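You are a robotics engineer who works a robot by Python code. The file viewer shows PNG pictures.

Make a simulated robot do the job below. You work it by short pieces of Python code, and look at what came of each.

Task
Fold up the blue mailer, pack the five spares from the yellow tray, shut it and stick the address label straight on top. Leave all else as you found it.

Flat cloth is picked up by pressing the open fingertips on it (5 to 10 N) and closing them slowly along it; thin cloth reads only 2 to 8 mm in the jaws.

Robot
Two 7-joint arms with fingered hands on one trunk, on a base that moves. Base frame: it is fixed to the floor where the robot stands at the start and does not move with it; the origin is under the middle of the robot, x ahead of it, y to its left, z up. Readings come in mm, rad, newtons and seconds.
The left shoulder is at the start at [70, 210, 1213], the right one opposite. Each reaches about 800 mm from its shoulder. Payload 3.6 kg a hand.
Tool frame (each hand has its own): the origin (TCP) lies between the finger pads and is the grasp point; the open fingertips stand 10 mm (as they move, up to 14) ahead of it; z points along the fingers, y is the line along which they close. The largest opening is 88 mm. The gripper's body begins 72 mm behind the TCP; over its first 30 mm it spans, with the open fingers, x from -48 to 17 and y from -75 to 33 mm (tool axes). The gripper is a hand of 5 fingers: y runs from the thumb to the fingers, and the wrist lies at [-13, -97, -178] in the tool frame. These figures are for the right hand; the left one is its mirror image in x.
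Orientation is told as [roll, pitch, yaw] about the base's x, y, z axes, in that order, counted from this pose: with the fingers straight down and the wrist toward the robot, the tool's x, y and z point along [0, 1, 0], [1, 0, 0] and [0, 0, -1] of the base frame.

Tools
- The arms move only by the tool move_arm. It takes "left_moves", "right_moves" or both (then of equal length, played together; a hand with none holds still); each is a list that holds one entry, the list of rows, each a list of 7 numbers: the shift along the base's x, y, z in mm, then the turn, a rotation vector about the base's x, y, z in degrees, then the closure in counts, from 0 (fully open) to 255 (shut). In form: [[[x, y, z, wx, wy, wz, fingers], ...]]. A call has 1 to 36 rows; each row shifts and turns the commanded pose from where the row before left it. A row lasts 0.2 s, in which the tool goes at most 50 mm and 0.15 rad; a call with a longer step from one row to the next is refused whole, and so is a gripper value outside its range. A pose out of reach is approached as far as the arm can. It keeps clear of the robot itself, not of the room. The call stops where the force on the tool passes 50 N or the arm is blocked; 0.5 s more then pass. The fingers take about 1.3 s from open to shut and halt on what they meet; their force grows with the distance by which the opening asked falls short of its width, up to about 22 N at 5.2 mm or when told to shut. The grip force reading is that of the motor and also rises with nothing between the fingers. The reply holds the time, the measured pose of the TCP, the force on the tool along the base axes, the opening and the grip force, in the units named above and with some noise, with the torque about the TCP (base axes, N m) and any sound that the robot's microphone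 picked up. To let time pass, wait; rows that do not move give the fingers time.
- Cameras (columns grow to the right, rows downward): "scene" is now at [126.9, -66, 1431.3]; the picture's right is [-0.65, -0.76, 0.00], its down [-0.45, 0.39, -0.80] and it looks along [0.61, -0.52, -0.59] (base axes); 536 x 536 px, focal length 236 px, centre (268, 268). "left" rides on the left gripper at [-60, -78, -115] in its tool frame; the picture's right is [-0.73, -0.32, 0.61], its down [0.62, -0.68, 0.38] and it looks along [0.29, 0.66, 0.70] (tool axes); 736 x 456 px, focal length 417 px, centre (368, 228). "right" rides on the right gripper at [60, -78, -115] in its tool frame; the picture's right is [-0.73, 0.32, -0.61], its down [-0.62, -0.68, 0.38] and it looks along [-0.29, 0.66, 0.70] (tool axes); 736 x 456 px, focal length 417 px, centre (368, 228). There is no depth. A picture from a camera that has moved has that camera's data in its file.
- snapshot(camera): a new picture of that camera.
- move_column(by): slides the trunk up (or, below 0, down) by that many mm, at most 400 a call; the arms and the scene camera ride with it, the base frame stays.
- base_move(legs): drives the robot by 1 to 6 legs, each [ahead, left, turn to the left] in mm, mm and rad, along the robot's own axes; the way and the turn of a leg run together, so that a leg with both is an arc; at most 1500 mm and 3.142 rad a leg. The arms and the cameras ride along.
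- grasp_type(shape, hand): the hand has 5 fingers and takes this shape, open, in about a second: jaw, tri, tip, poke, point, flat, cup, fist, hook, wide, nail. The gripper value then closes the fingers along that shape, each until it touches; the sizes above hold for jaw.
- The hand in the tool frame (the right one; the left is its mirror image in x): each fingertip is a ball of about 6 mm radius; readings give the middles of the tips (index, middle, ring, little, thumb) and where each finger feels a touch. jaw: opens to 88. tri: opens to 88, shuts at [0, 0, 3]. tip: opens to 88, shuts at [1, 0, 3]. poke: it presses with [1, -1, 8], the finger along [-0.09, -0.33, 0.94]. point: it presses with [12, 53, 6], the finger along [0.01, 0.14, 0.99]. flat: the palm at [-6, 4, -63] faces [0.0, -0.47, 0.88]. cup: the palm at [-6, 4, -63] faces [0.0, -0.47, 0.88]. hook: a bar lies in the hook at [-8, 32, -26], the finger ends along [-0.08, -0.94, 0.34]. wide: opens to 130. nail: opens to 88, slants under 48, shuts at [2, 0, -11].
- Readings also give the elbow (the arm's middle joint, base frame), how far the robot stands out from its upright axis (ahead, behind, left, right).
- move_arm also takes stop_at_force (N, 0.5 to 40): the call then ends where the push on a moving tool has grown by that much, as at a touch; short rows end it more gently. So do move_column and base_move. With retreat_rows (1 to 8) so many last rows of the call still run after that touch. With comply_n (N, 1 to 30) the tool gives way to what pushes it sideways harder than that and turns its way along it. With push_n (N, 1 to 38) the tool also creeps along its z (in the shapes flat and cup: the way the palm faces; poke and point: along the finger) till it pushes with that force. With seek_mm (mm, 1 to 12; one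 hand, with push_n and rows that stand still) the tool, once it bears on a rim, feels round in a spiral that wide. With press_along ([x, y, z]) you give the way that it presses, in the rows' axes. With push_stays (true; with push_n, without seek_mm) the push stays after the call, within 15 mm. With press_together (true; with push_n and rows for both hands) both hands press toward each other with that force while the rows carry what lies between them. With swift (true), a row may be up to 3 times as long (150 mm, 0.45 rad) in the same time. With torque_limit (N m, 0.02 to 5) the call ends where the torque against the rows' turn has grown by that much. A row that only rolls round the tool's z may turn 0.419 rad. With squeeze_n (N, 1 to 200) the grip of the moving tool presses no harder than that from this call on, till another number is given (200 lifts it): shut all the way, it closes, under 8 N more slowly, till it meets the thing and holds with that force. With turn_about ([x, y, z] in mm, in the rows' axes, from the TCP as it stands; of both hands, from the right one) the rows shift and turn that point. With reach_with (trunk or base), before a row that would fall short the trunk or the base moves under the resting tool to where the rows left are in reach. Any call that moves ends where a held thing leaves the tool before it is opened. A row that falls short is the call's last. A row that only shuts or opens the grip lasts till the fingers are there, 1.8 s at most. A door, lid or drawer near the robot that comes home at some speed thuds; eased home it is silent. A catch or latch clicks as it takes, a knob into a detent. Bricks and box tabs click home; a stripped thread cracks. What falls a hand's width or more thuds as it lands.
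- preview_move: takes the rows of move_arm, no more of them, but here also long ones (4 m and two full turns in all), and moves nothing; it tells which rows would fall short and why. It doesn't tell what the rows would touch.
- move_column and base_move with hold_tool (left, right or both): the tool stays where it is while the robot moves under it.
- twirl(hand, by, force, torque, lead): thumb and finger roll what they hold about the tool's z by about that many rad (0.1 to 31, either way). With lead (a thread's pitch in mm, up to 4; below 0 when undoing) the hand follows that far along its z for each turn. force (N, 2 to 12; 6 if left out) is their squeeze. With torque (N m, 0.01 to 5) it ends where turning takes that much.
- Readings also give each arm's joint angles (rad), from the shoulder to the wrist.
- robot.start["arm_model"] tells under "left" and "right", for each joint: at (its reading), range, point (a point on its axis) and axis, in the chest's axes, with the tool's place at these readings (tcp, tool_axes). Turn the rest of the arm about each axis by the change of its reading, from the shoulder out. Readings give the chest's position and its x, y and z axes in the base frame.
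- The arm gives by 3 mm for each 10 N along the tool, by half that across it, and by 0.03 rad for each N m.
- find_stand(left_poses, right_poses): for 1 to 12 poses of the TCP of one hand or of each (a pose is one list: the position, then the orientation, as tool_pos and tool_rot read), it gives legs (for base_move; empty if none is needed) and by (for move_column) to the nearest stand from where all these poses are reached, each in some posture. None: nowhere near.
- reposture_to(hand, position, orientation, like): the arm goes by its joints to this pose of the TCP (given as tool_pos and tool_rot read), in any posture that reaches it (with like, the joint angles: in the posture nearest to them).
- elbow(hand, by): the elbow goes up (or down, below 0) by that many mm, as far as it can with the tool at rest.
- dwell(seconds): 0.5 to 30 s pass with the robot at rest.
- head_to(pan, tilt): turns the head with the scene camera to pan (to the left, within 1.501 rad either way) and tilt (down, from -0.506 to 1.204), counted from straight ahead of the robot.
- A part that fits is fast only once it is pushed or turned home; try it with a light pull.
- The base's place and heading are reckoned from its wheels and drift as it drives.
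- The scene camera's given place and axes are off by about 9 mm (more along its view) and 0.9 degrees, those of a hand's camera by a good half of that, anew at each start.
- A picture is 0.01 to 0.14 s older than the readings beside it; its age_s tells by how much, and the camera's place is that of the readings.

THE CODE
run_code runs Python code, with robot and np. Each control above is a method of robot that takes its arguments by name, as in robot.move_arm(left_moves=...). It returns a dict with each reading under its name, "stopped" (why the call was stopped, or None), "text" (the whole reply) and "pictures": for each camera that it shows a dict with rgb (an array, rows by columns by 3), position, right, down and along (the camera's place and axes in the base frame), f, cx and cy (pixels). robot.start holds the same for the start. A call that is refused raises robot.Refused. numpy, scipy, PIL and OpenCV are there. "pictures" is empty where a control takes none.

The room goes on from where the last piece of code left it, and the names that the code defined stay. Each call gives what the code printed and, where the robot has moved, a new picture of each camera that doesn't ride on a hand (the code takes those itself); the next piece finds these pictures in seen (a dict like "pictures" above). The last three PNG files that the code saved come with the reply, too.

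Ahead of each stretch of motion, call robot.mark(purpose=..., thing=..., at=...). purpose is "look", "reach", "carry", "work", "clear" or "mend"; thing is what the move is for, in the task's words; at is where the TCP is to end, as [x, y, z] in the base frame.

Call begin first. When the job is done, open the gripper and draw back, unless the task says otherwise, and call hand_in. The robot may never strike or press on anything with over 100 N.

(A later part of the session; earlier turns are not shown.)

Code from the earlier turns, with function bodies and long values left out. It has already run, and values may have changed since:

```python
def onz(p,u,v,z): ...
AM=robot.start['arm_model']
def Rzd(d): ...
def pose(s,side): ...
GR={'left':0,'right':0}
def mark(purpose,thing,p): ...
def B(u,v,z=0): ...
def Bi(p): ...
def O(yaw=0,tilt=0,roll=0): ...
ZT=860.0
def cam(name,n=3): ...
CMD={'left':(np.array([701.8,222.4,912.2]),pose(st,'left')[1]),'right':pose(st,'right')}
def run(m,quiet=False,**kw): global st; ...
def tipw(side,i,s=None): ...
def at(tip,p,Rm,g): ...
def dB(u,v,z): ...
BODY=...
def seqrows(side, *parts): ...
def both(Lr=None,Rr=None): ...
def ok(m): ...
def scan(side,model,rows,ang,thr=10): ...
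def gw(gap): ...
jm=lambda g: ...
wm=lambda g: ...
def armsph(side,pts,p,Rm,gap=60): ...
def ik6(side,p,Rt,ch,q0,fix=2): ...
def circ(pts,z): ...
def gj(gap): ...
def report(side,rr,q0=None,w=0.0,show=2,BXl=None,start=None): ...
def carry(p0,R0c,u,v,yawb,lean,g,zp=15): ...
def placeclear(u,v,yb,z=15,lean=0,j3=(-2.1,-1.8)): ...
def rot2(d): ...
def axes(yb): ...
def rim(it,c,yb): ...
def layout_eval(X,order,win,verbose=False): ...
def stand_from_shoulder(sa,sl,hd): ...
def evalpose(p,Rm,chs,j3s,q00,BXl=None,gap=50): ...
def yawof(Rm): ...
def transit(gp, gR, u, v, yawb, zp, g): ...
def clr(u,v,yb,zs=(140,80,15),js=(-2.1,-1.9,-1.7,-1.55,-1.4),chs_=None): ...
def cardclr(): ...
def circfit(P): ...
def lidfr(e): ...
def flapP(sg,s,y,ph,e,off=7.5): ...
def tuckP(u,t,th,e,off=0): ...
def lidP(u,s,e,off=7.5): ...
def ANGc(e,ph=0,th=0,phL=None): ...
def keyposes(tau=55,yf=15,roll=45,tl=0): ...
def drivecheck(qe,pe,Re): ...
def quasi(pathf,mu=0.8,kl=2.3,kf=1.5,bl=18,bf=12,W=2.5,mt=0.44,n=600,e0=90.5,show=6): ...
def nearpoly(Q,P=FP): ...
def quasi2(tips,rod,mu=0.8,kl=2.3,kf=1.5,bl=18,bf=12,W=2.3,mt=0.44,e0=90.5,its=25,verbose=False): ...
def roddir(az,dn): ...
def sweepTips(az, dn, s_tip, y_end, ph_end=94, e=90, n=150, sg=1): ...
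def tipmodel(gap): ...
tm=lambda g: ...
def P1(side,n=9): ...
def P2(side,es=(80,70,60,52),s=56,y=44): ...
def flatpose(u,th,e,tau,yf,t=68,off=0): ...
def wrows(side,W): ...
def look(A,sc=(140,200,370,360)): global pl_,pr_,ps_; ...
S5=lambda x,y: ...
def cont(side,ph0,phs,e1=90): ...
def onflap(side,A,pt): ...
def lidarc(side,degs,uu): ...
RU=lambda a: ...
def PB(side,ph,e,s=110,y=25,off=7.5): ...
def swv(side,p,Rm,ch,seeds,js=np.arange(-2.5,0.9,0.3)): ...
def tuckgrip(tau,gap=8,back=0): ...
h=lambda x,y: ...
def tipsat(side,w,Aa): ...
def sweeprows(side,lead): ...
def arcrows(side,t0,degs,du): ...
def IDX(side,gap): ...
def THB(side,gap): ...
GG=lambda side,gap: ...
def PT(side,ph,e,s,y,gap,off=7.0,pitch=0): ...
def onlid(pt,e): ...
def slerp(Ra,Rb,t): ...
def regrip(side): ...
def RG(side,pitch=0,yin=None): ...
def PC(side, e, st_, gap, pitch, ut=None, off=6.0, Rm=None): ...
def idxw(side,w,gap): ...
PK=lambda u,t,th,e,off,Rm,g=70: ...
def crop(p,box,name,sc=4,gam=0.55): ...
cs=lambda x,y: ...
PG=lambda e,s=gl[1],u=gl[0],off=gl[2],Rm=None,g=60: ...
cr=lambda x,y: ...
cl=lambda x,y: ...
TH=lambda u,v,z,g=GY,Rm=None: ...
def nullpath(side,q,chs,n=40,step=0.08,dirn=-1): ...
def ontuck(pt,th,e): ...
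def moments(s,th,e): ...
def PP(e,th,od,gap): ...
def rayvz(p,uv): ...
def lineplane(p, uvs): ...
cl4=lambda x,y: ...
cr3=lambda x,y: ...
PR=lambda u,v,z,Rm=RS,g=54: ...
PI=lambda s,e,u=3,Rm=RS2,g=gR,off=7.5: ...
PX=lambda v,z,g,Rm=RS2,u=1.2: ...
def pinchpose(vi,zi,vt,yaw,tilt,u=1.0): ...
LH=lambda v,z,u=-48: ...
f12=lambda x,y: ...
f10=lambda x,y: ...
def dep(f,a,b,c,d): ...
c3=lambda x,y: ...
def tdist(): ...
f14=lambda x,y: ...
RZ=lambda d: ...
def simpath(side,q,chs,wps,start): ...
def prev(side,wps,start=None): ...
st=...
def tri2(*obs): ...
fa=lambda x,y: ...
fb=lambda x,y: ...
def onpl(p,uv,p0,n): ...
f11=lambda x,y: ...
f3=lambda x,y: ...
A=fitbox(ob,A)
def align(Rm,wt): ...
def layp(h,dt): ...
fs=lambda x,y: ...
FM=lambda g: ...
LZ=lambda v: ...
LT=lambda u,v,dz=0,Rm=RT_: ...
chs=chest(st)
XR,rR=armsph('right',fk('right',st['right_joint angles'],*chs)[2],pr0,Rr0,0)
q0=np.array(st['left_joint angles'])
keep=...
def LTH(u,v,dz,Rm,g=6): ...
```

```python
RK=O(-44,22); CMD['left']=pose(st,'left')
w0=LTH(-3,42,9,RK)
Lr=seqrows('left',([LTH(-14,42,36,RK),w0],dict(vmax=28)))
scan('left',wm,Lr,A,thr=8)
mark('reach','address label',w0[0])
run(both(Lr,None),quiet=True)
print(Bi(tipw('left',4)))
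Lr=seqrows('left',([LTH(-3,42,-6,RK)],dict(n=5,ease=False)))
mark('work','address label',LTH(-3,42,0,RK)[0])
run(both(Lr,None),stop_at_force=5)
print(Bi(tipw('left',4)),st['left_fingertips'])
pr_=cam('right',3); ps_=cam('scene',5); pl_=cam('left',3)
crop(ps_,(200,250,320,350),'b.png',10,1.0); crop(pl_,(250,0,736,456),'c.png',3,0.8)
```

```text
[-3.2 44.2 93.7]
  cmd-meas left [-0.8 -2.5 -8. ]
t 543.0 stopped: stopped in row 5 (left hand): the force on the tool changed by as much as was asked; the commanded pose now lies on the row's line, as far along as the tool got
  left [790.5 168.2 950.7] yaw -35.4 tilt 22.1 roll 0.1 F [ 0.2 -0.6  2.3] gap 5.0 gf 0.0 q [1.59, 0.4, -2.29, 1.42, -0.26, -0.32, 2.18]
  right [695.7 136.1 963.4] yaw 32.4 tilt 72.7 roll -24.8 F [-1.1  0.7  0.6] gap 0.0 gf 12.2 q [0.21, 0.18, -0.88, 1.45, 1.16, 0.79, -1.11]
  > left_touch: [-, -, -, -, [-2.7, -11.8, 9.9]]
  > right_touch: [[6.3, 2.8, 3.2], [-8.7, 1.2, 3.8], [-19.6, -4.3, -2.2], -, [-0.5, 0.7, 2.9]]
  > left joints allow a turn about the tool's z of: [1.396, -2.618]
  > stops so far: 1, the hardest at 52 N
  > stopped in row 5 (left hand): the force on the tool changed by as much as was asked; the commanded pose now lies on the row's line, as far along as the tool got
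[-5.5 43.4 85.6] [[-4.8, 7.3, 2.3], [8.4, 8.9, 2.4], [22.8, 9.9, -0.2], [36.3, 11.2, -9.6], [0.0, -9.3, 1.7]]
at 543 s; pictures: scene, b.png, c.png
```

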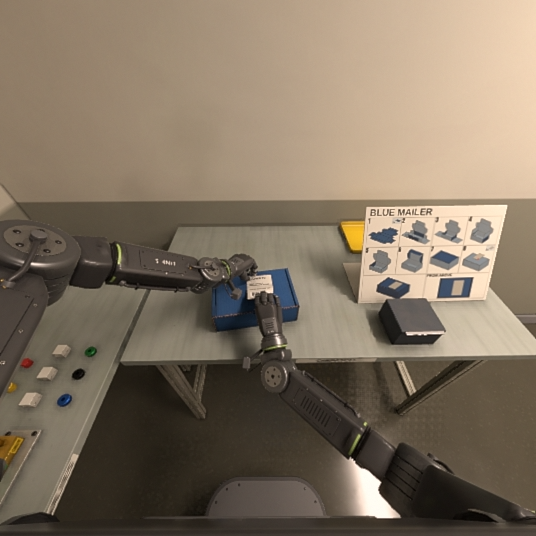

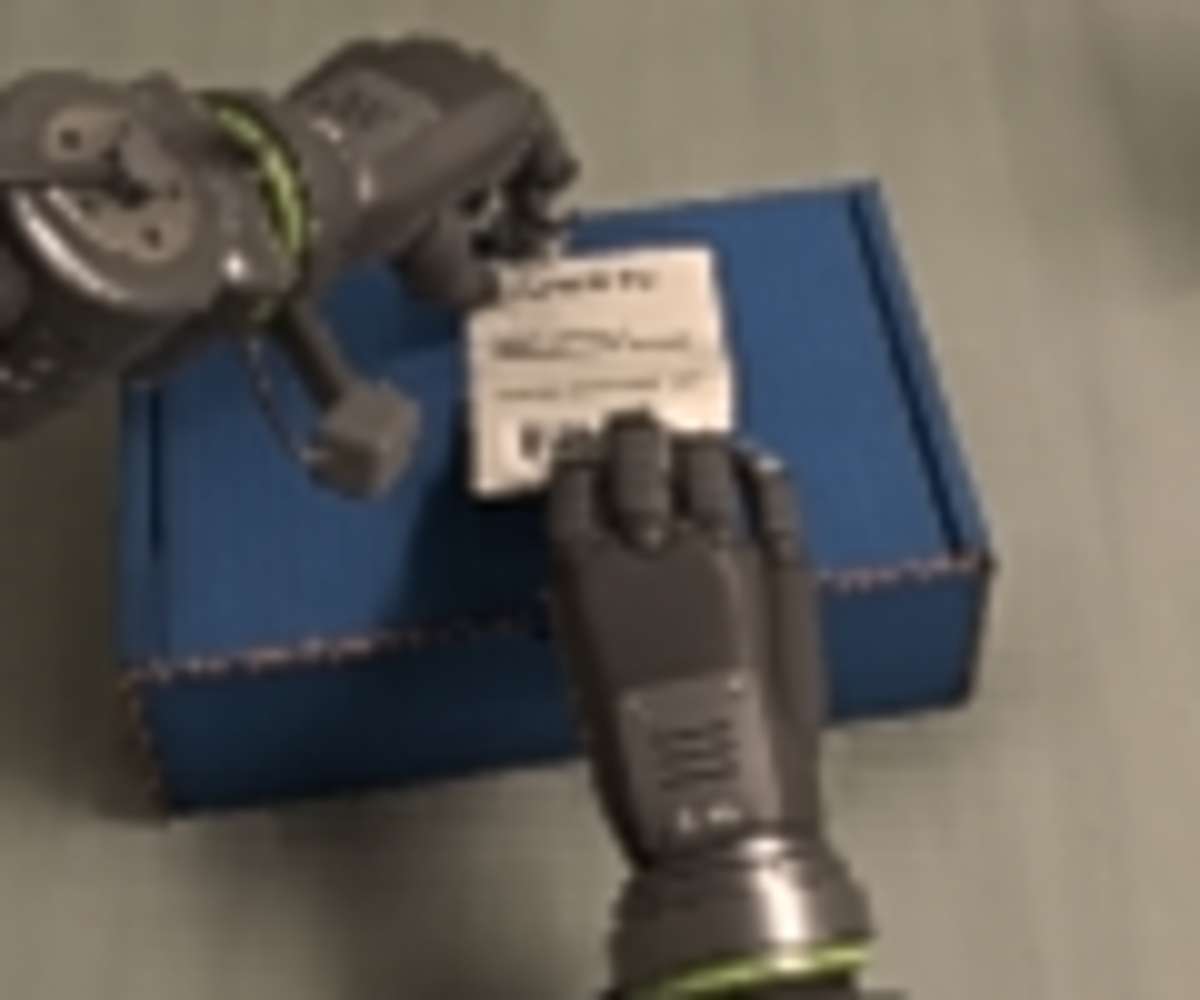

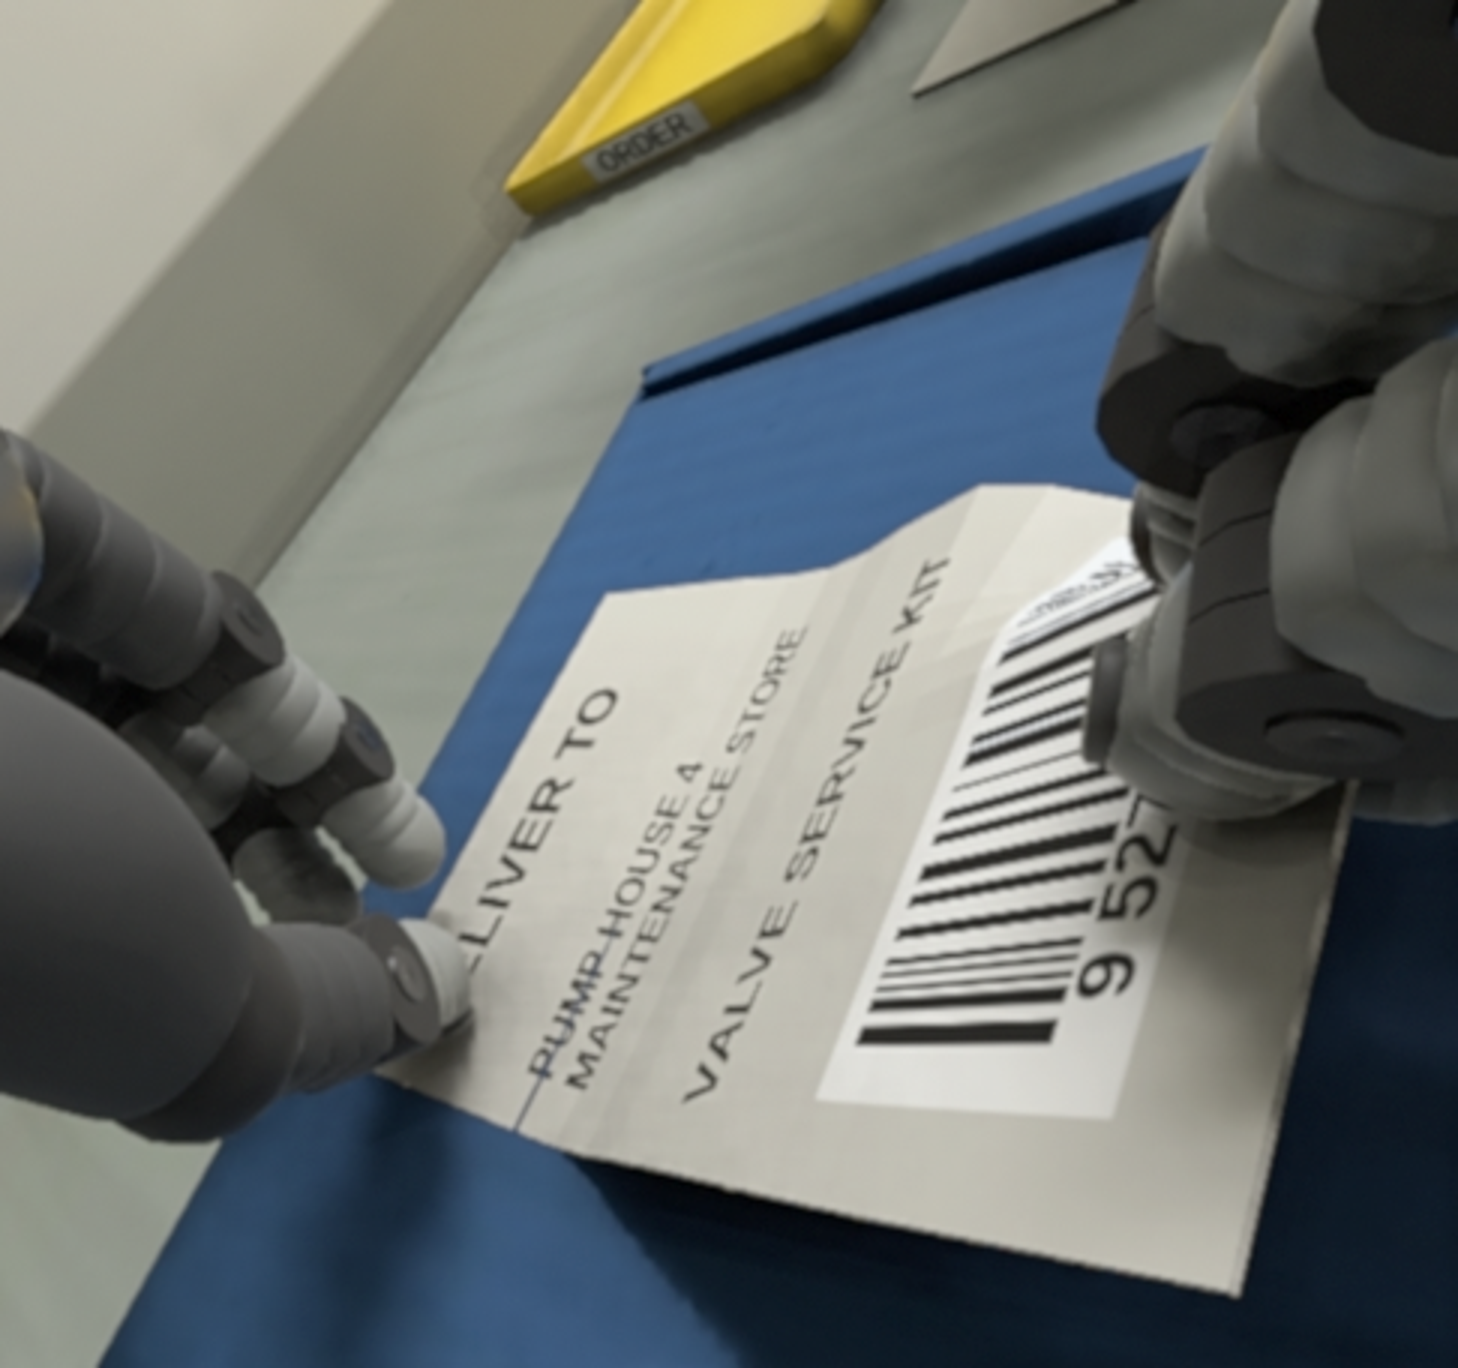

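```python
fc=lambda x,y:(250+x/3,y/3)
a_=Bi(onz(pl_,*fc(376,1073),ZT+76.8)); b_=Bi(onz(pl_,*fc(607,594),ZT+76.8)); k_=Bi(onz(pl_,*fc(570,1155),ZT+75.7)); e_=Bi(onz(pl_,*fc(820,571),ZT+75.7))
c_=Bi(onz(pl_,*fc(641,402),ZT+77.3)); d_=Bi(onz(pl_,*fc(98,1368),ZT+77.3))
ya=lambda p,q:np.degrees(np.arctan2((q-p)[1],(q-p)[0]))
print(a_,b_,k_,e_,c_,d_); print('far edge',ya(a_,b_),'left',ya(k_,a_)-90,'right',ya(e_,b_)-90,'lid back edge',ya(d_,c_))
```

```text
[-14.3  53.7  76.8] [63.6 57.1 76.8] [-15.9  19.5  75.7] [61.7 20.1 75.7] [110.3  74.1  77.3] [-59.3  76.7  77.3]
far edge 2.505530631370574 left -2.6560467000383596 right -2.96799083913956 lid back edge -0.8843213674950979
at 543 s; pictures: none, as the robot has not moved
```

```python
crop(pr_,(200,150,450,420),'a.png',4,0.6); crop(pl_,(350,320,480,410),'c.png',9,0.8)
for x in [(410,1087),(460,1108),(515,1130),(560,1150)]: print(Bi(onz(pl_,*fc(*x),ZT+76.3)))
print('zfight',[np.round(Bi(onz(pl_,*fc(*x),ZT+76.0)),1) for x in [(515,1128),(565,1035),(612,940)]])
```

```text
[-14.5  47.   76.3]
[-15.   37.1  76.3]
[-15.4  27.5  76.3]
[-15.9  20.4  76.3]
zfight [array([-15.1,  28. ,  76. ]), array([-4. , 26.9, 76. ]), array([ 7.9, 26.4, 76. ])]
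at 543 s; pictures: a.png, c.png
```

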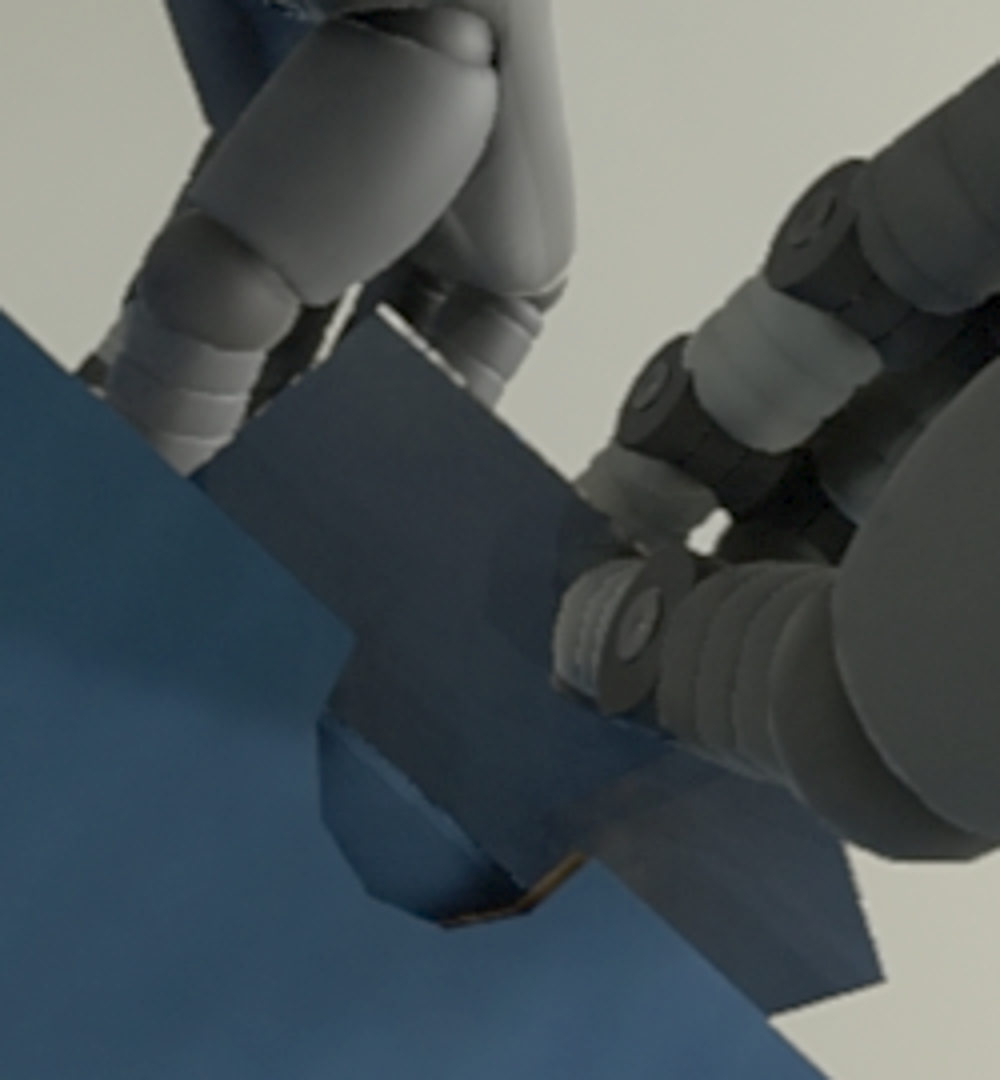

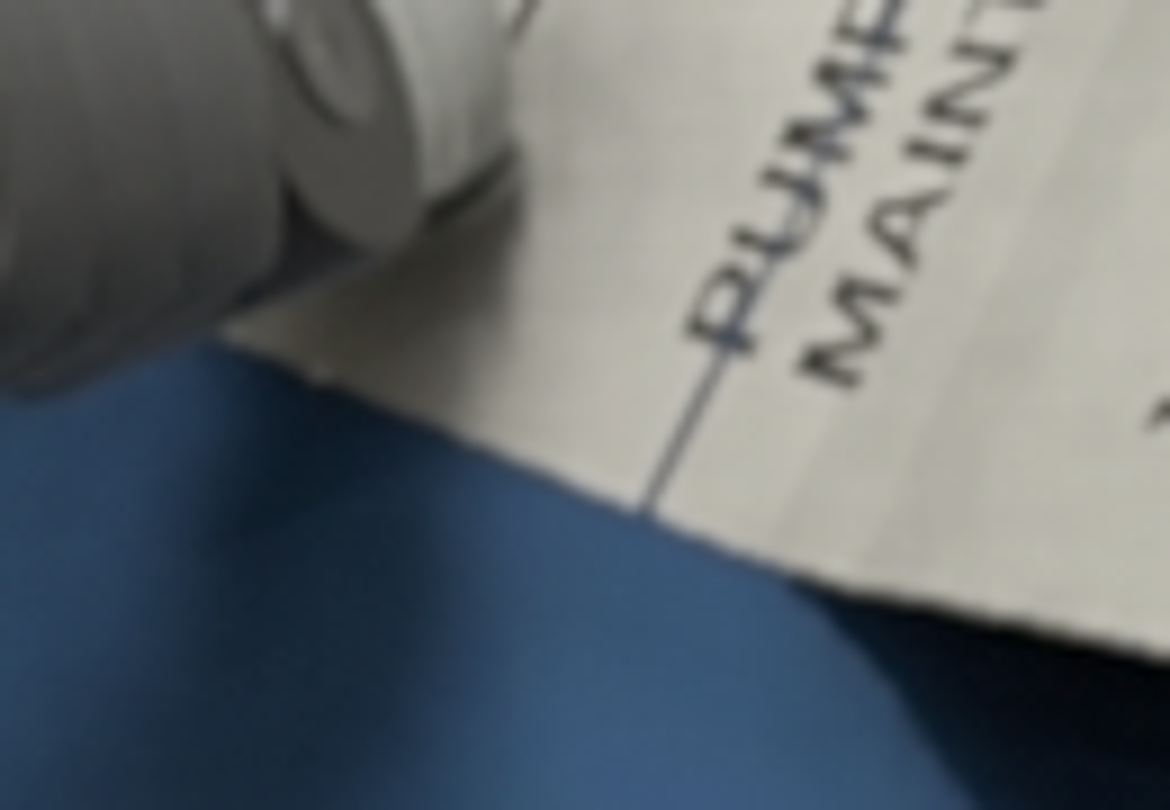

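```python
NL,r=tri2((pr_,(200+380/4,150+303/4),1),(pl_,fc(1241,1297),1)); print(Bi(NL),r)
d=np.array([-14.4,50.])-Bi(NL)[:2]; print('left edge yaw',np.degrees(np.arctan2(-d[0],d[1])))
print(Bi(onz(pl_,*fc(644,368),ZT+77.3)),Bi(onz(pl_,*fc(1203,146),ZT+77.3)))
crop(ps_,(235,262,285,305),'b.png',22,1.0)
```

```text
[-19.6 -49.4 103.3] [0.9, 0.9]
left edge yaw -2.9880872993781025
[120.9  78.8  77.3] [122.5 -11.7  77.3]
at 543 s; pictures: b.png
```

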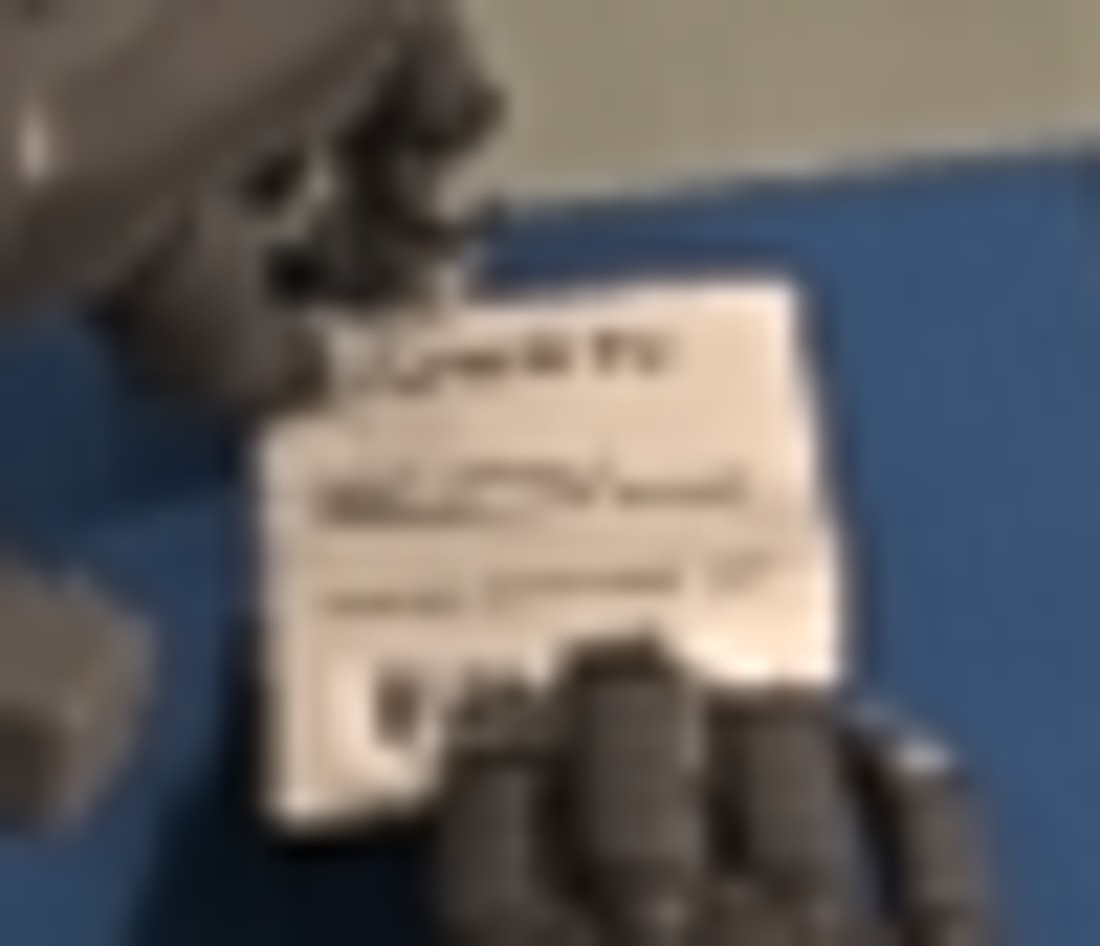

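```python
p_,R_=pose(st,'right'); CMD['right']=(p_,R_); c=tipw('left',4); Rz=Rzd(3.0)
w=(c+Rz@(p_-c),Rz@R_,255); print(Bi(w[0])-Bi(p_))
Rr=seqrows('right',([w],dict(n=3,ease=False)),2)
mark('work','address label',w[0])
run(both(None,Rr),stop_at_force=5)
pr_=cam('right',3); ps_=cam('scene',5); pl_=cam('left',3)
crop(pr_,(200,150,450,420),'a.png',4,0.6); crop(pl_,(250,0,736,456),'c.png',3,0.8)
```

```text
[4.8 1.3 0. ]
  cmd-meas right [ 0.  -1.2  0.1]
t 544.5 stopped: None
  left [790.3 168.7 950.8] yaw -35.4 tilt 22.1 roll 0.1 F [-1.  -1.   3.8] gap 5.8 gf 0.2 q [1.59, 0.4, -2.28, 1.42, -0.26, -0.32, 2.18]
  right [697.7 132.7 963.3] yaw 35.6 tilt 72.5 roll -25.0 F [-1.6  2.6 -0.1] gap 0.0 gf 11.9 q [0.22, 0.22, -0.89, 1.46, 1.16, 0.76, -1.05]
  > left_mean force: [-0.24, -0.36, 1.87]
  > left_touch: [-, -, -, -, [-2.8, -12.1, 10.0]]
  > right_mean force: [-0.68, 2.21, 0.95]
  > right_touch: [[6.4, 3.5, 2.7], [-8.7, 0.3, 3.4], [-19.0, -5.0, -1.6], -, [-0.7, 0.7, 1.9]]
  > right joints allow a turn about the tool's z of: [1.047, -2.967]
  > stops so far: 1, the hardest at 52 N
at 544 s; pictures: scene, a.png, c.png
```

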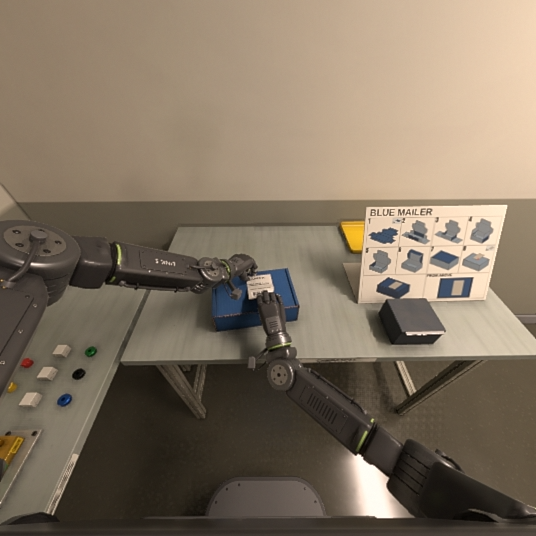

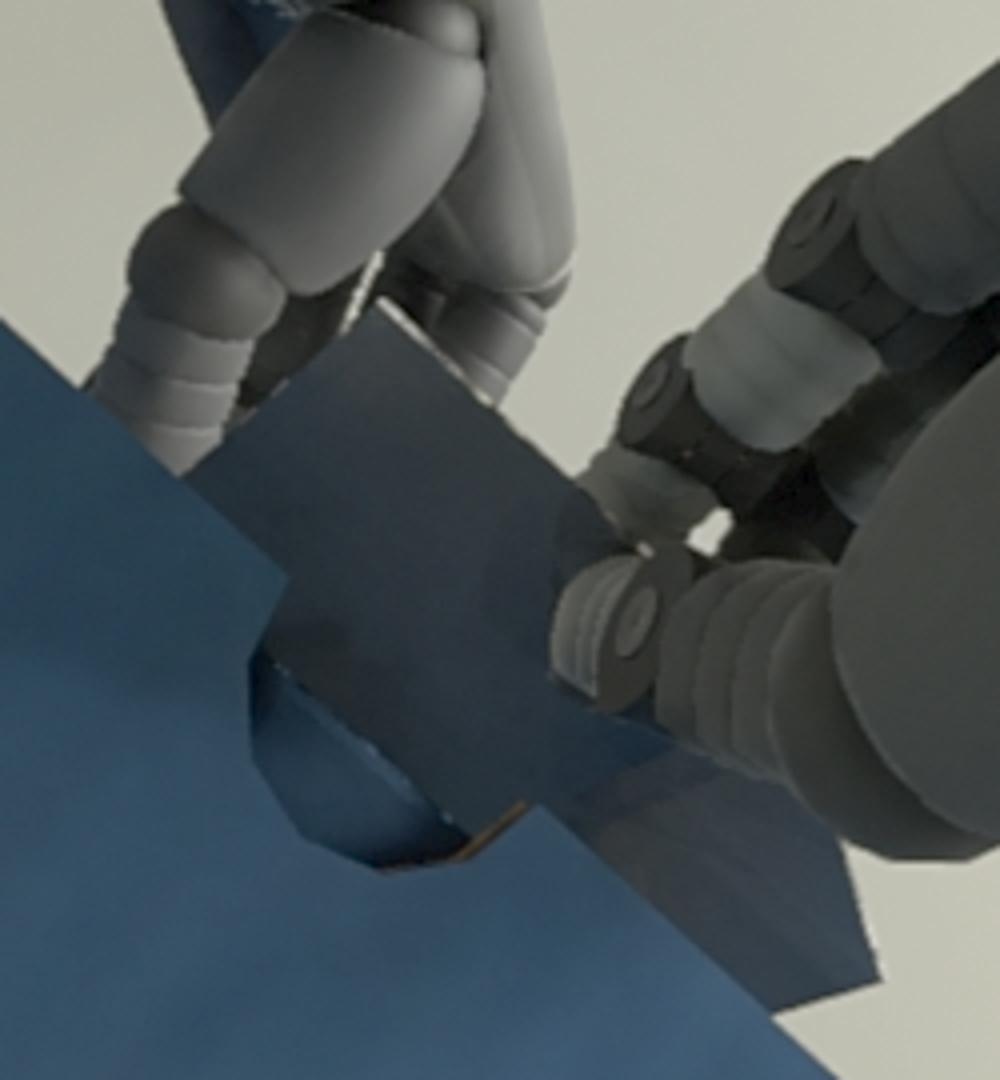

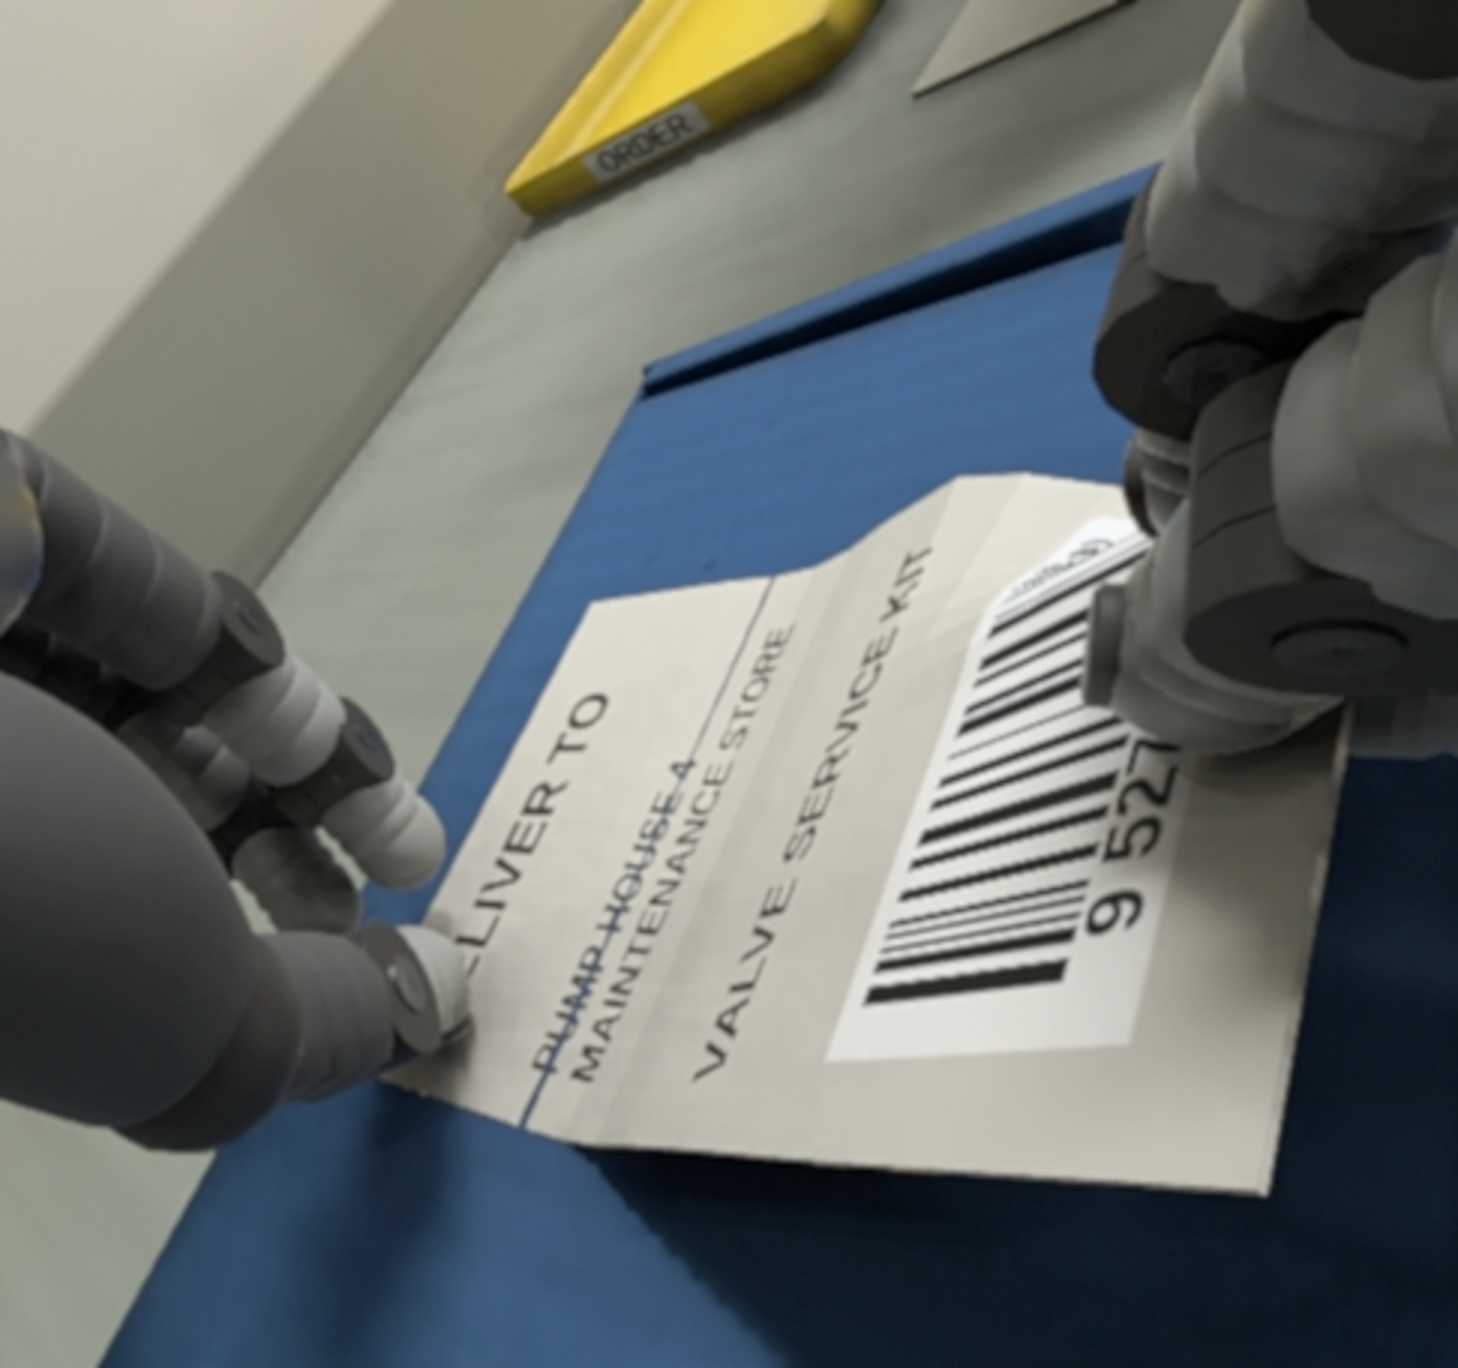

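```python
NL,r=tri2((pr_,(200+378/4,150+294/4),1),(pl_,fc(1269,1196),1)); print(Bi(NL),r)
P=[Bi(onz(pl_,*fc(*x),ZT+76.3)) for x in [(382,1080),(522,1127),(772,576),(591,603)]]; print(np.round(P,1))
d=P[0][:2]-Bi(NL)[:2]; print('left edge yaw',np.degrees(np.arctan2(-d[0],d[1])),'line',ya(P[1],P[2]),'far edge',ya(P[0],P[3]),'left',ya(P[1],P[0])-90,'right',ya(P[2],P[3])-90)
```

```text
[-15.2 -51.4 103.4] [0.9, 0.9]
[[-14.8  50.3  76.3]
 [-14.9  24.7  76.3]
 [ 60.9  24.8  76.3]
 [ 62.2  58.1  76.3]]
left edge yaw -0.2526122028774089 line 0.07450772681092035 far edge 5.7418932471594 left -0.3805681937102037 right -2.1313877407981323
at 544 s; pictures: none, as the robot has not moved
```

```python
pL,RL=pose(st,'left'); CMD['left']=(pL,RL); pR,RR=CMD['right']
Lr=seqrows('left',([(pL+[0,0,-4],RL,GR['left'])],dict(n=2,ease=False)))
RE=O(22,42); pE=B(105,-140,170)
Rr=seqrows('right',2,([(pR+dB(0,0,1.5),RR,gj(9))],dict(n=1,ease=False)),1,([(pR+dB(0,-22,4),RR,gj(11)),(pR+dB(14,-50,20),slerp(RR,RE,0.2),gj(22)),(pE,RE,gj(50))],dict(n=9)))
scan('right',jm,Rr,A,thr=4); report('right',Rr,show=6)
m=both(Lr,Rr); mark('clear','address label',pE)
if ok(m):
    run(m)
    pr_=cam('right',3); ps_=cam('scene',5); pl_=cam('left',3)
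    crop(pr_,(0,0,600,456),'a.png',2,0.6); crop(ps_,(200,250,320,350),'b.png',10,1.0); crop(pl_,(250,0,736,456),'c.png',3,0.8)
```

```text
5 [659. 119. 976.] [ 0.1  0.3 -0.8  1.7  1.3  0.6 -1.2] e0 m0.70 elb [ 268. -154.  983.] card 288(22) lid-arm 118 hand 21(3) wall 511
11 [ 620.   42. 1027.] [ 0.2  0.9 -0.8  2.3  2.8  0.6 -2. ] e0 m0.06 elb [ 292. -305. 1078.] card 255(22) lid-arm 191 hand 73(6) wall 530
12 [ 620.   36. 1030.] [ 0.3  0.9 -0.9  2.3  2.9  0.6 -2. ] e1 m0.00 elb [ 301. -317. 1096.] card 251(22) lid-arm 194 hand 74(6) wall 528
min card, box-arm, box-hand, wall [251.  76.  -4. 475.]
13 rows: every row is in reach
  cmd-meas left [ 0.3  4.5 -4.4]
  cmd-meas right [0.  1.2 0.7]
t 548.3 stopped: None
  left [790.  164.2 951.2] yaw -35.4 tilt 22.2 roll 0.1 F [-2.4 -4.   9.9] gap 5.2 gf 0.1 q [1.58, 0.4, -2.28, 1.4, -0.26, -0.31, 2.18]
  right [ 619.7   34.3 1029.3] yaw 30.8 tilt 42.2 roll -0.1 F [0.3 0.1 0.8] gap 49.5 gf 0.0 q [0.34, 0.94, -0.9, 2.28, 2.85, 0.6, -2.0]
  > left_touch: [-, -, -, -, [-2.7, -10.6, 10.6]]
  > right_touch: [-, -, -, -, [0.2, -25.6, 3.1]]
  > left joints allow a turn about the tool's z of: [1.396, -2.618]
  > right joints allow a turn about the tool's z of: [1.396, -4.712]
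  > stops so far: 1, the hardest at 52 N
at 548 s; pictures: scene, a.png, b.png, c.png
```

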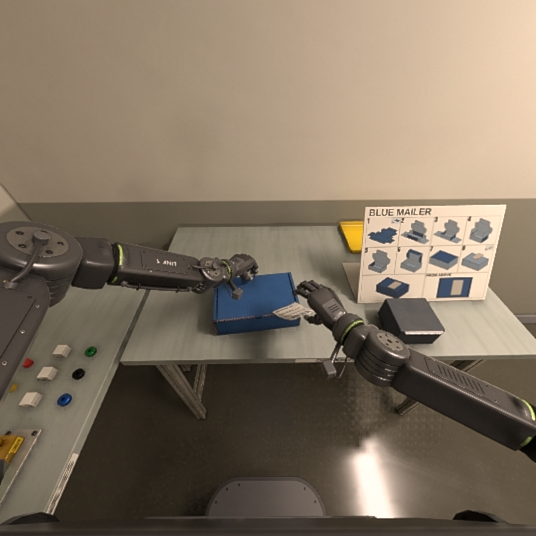

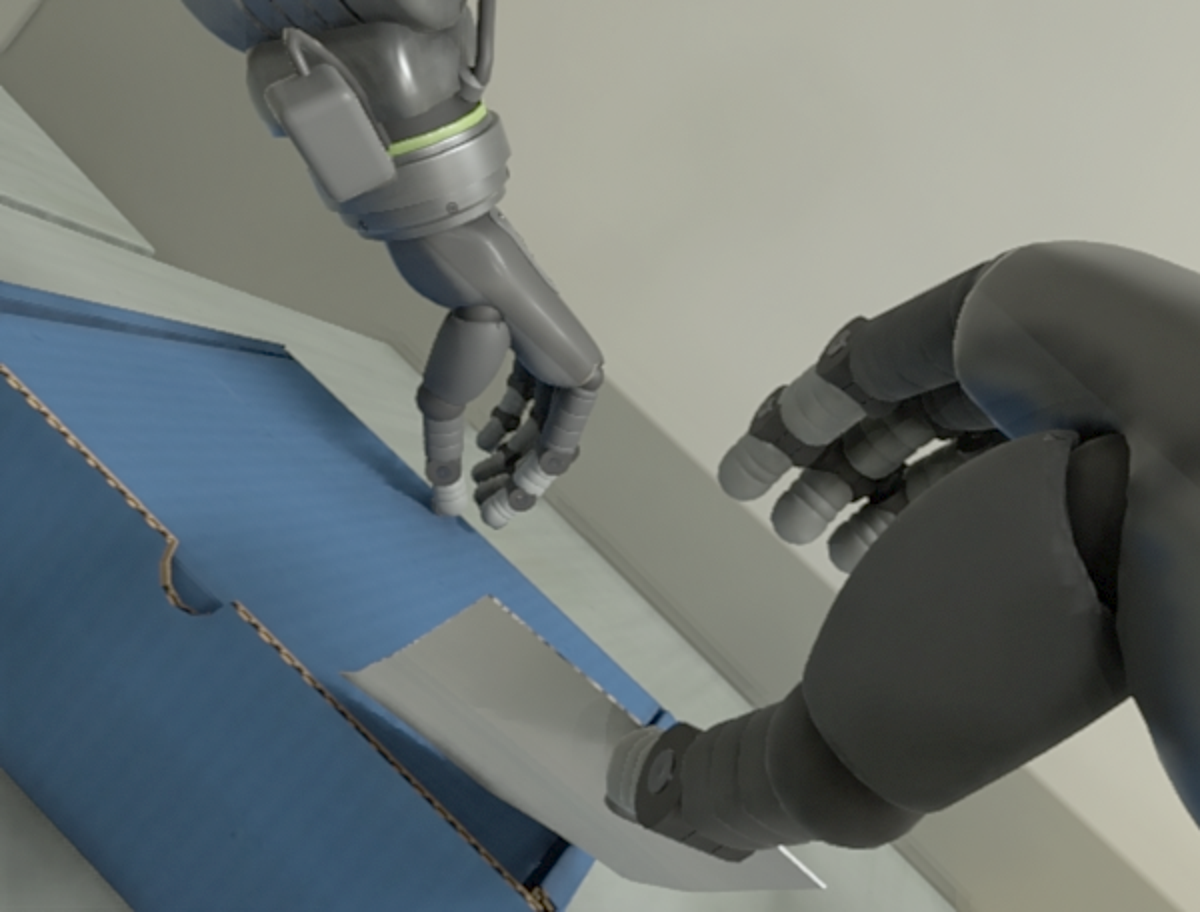

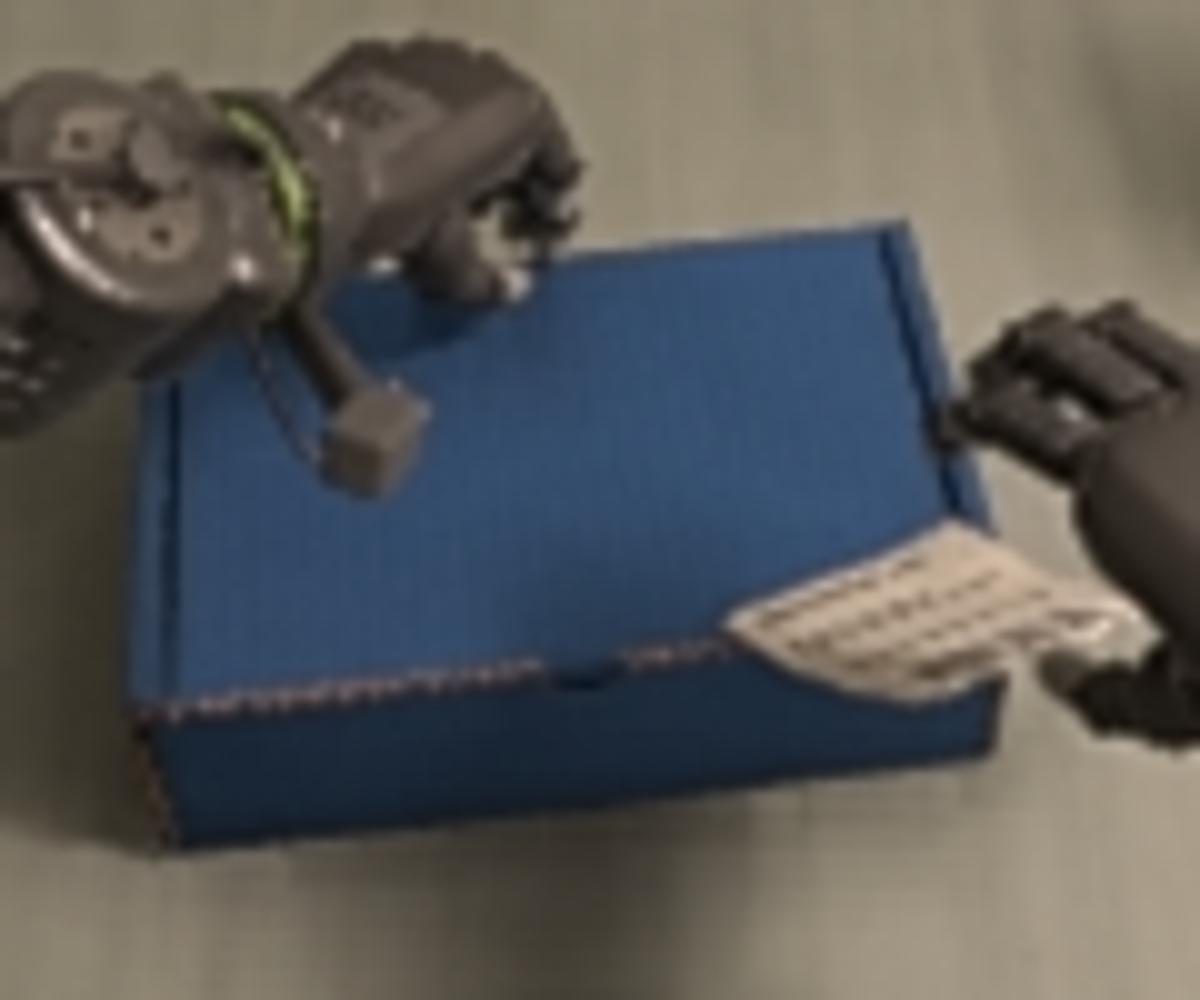

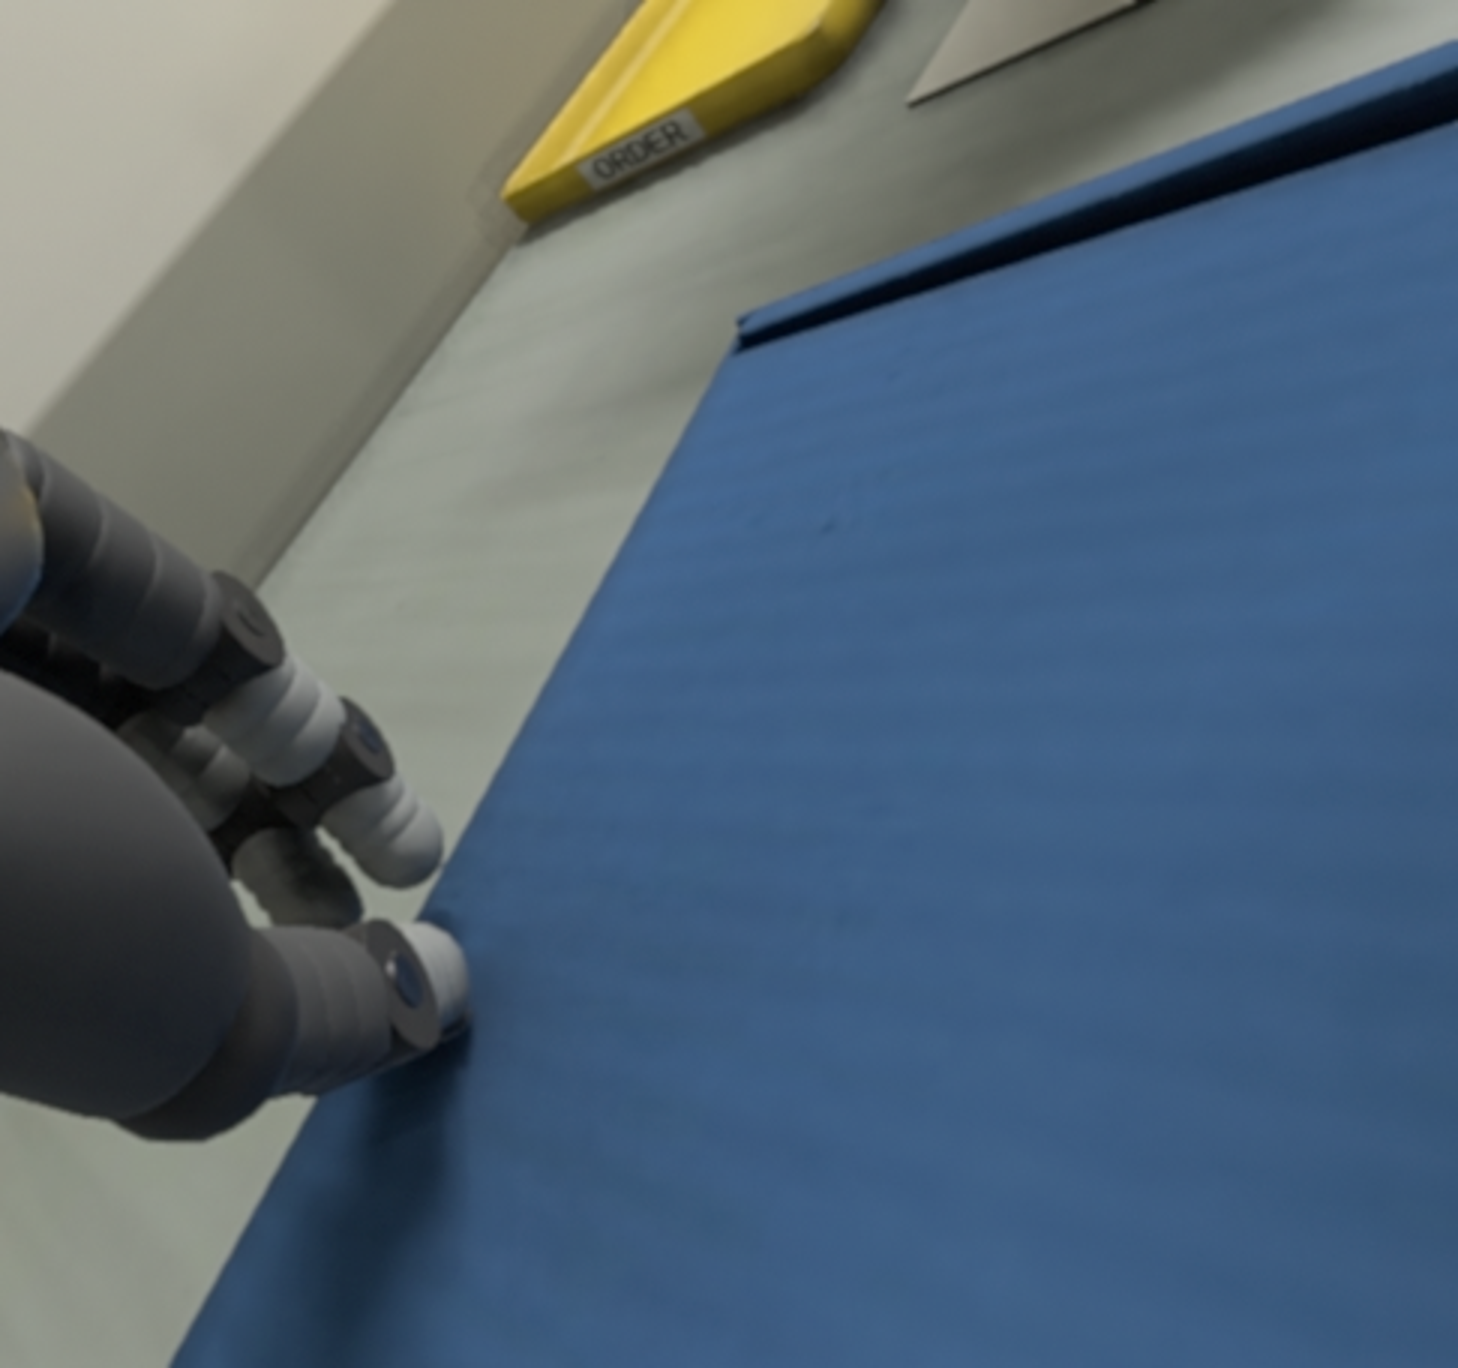

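```python
print(st['right_fingertips'],st['right_touch'],st['right_contact_force'])
crop(pr_,(160,280,430,456),'a.png',5,0.7); crop(ps_,(265,292,325,332),'b.png',20,1.0); crop(pr_,(280,340,380,440),'c.png',10,0.6)
```

```text
[[4.6, 31.4, 3.7], [-9.4, 31.3, 3.2], [-23.2, 30.9, -0.4], [-36.5, 32.8, -10.4], [0.3, -30.2, 2.5]] [None, None, None, None, [0.2, -25.6, 3.1]] [0.3, 0.0, 0.8]
at 548 s; pictures: a.png, b.png, c.png
```

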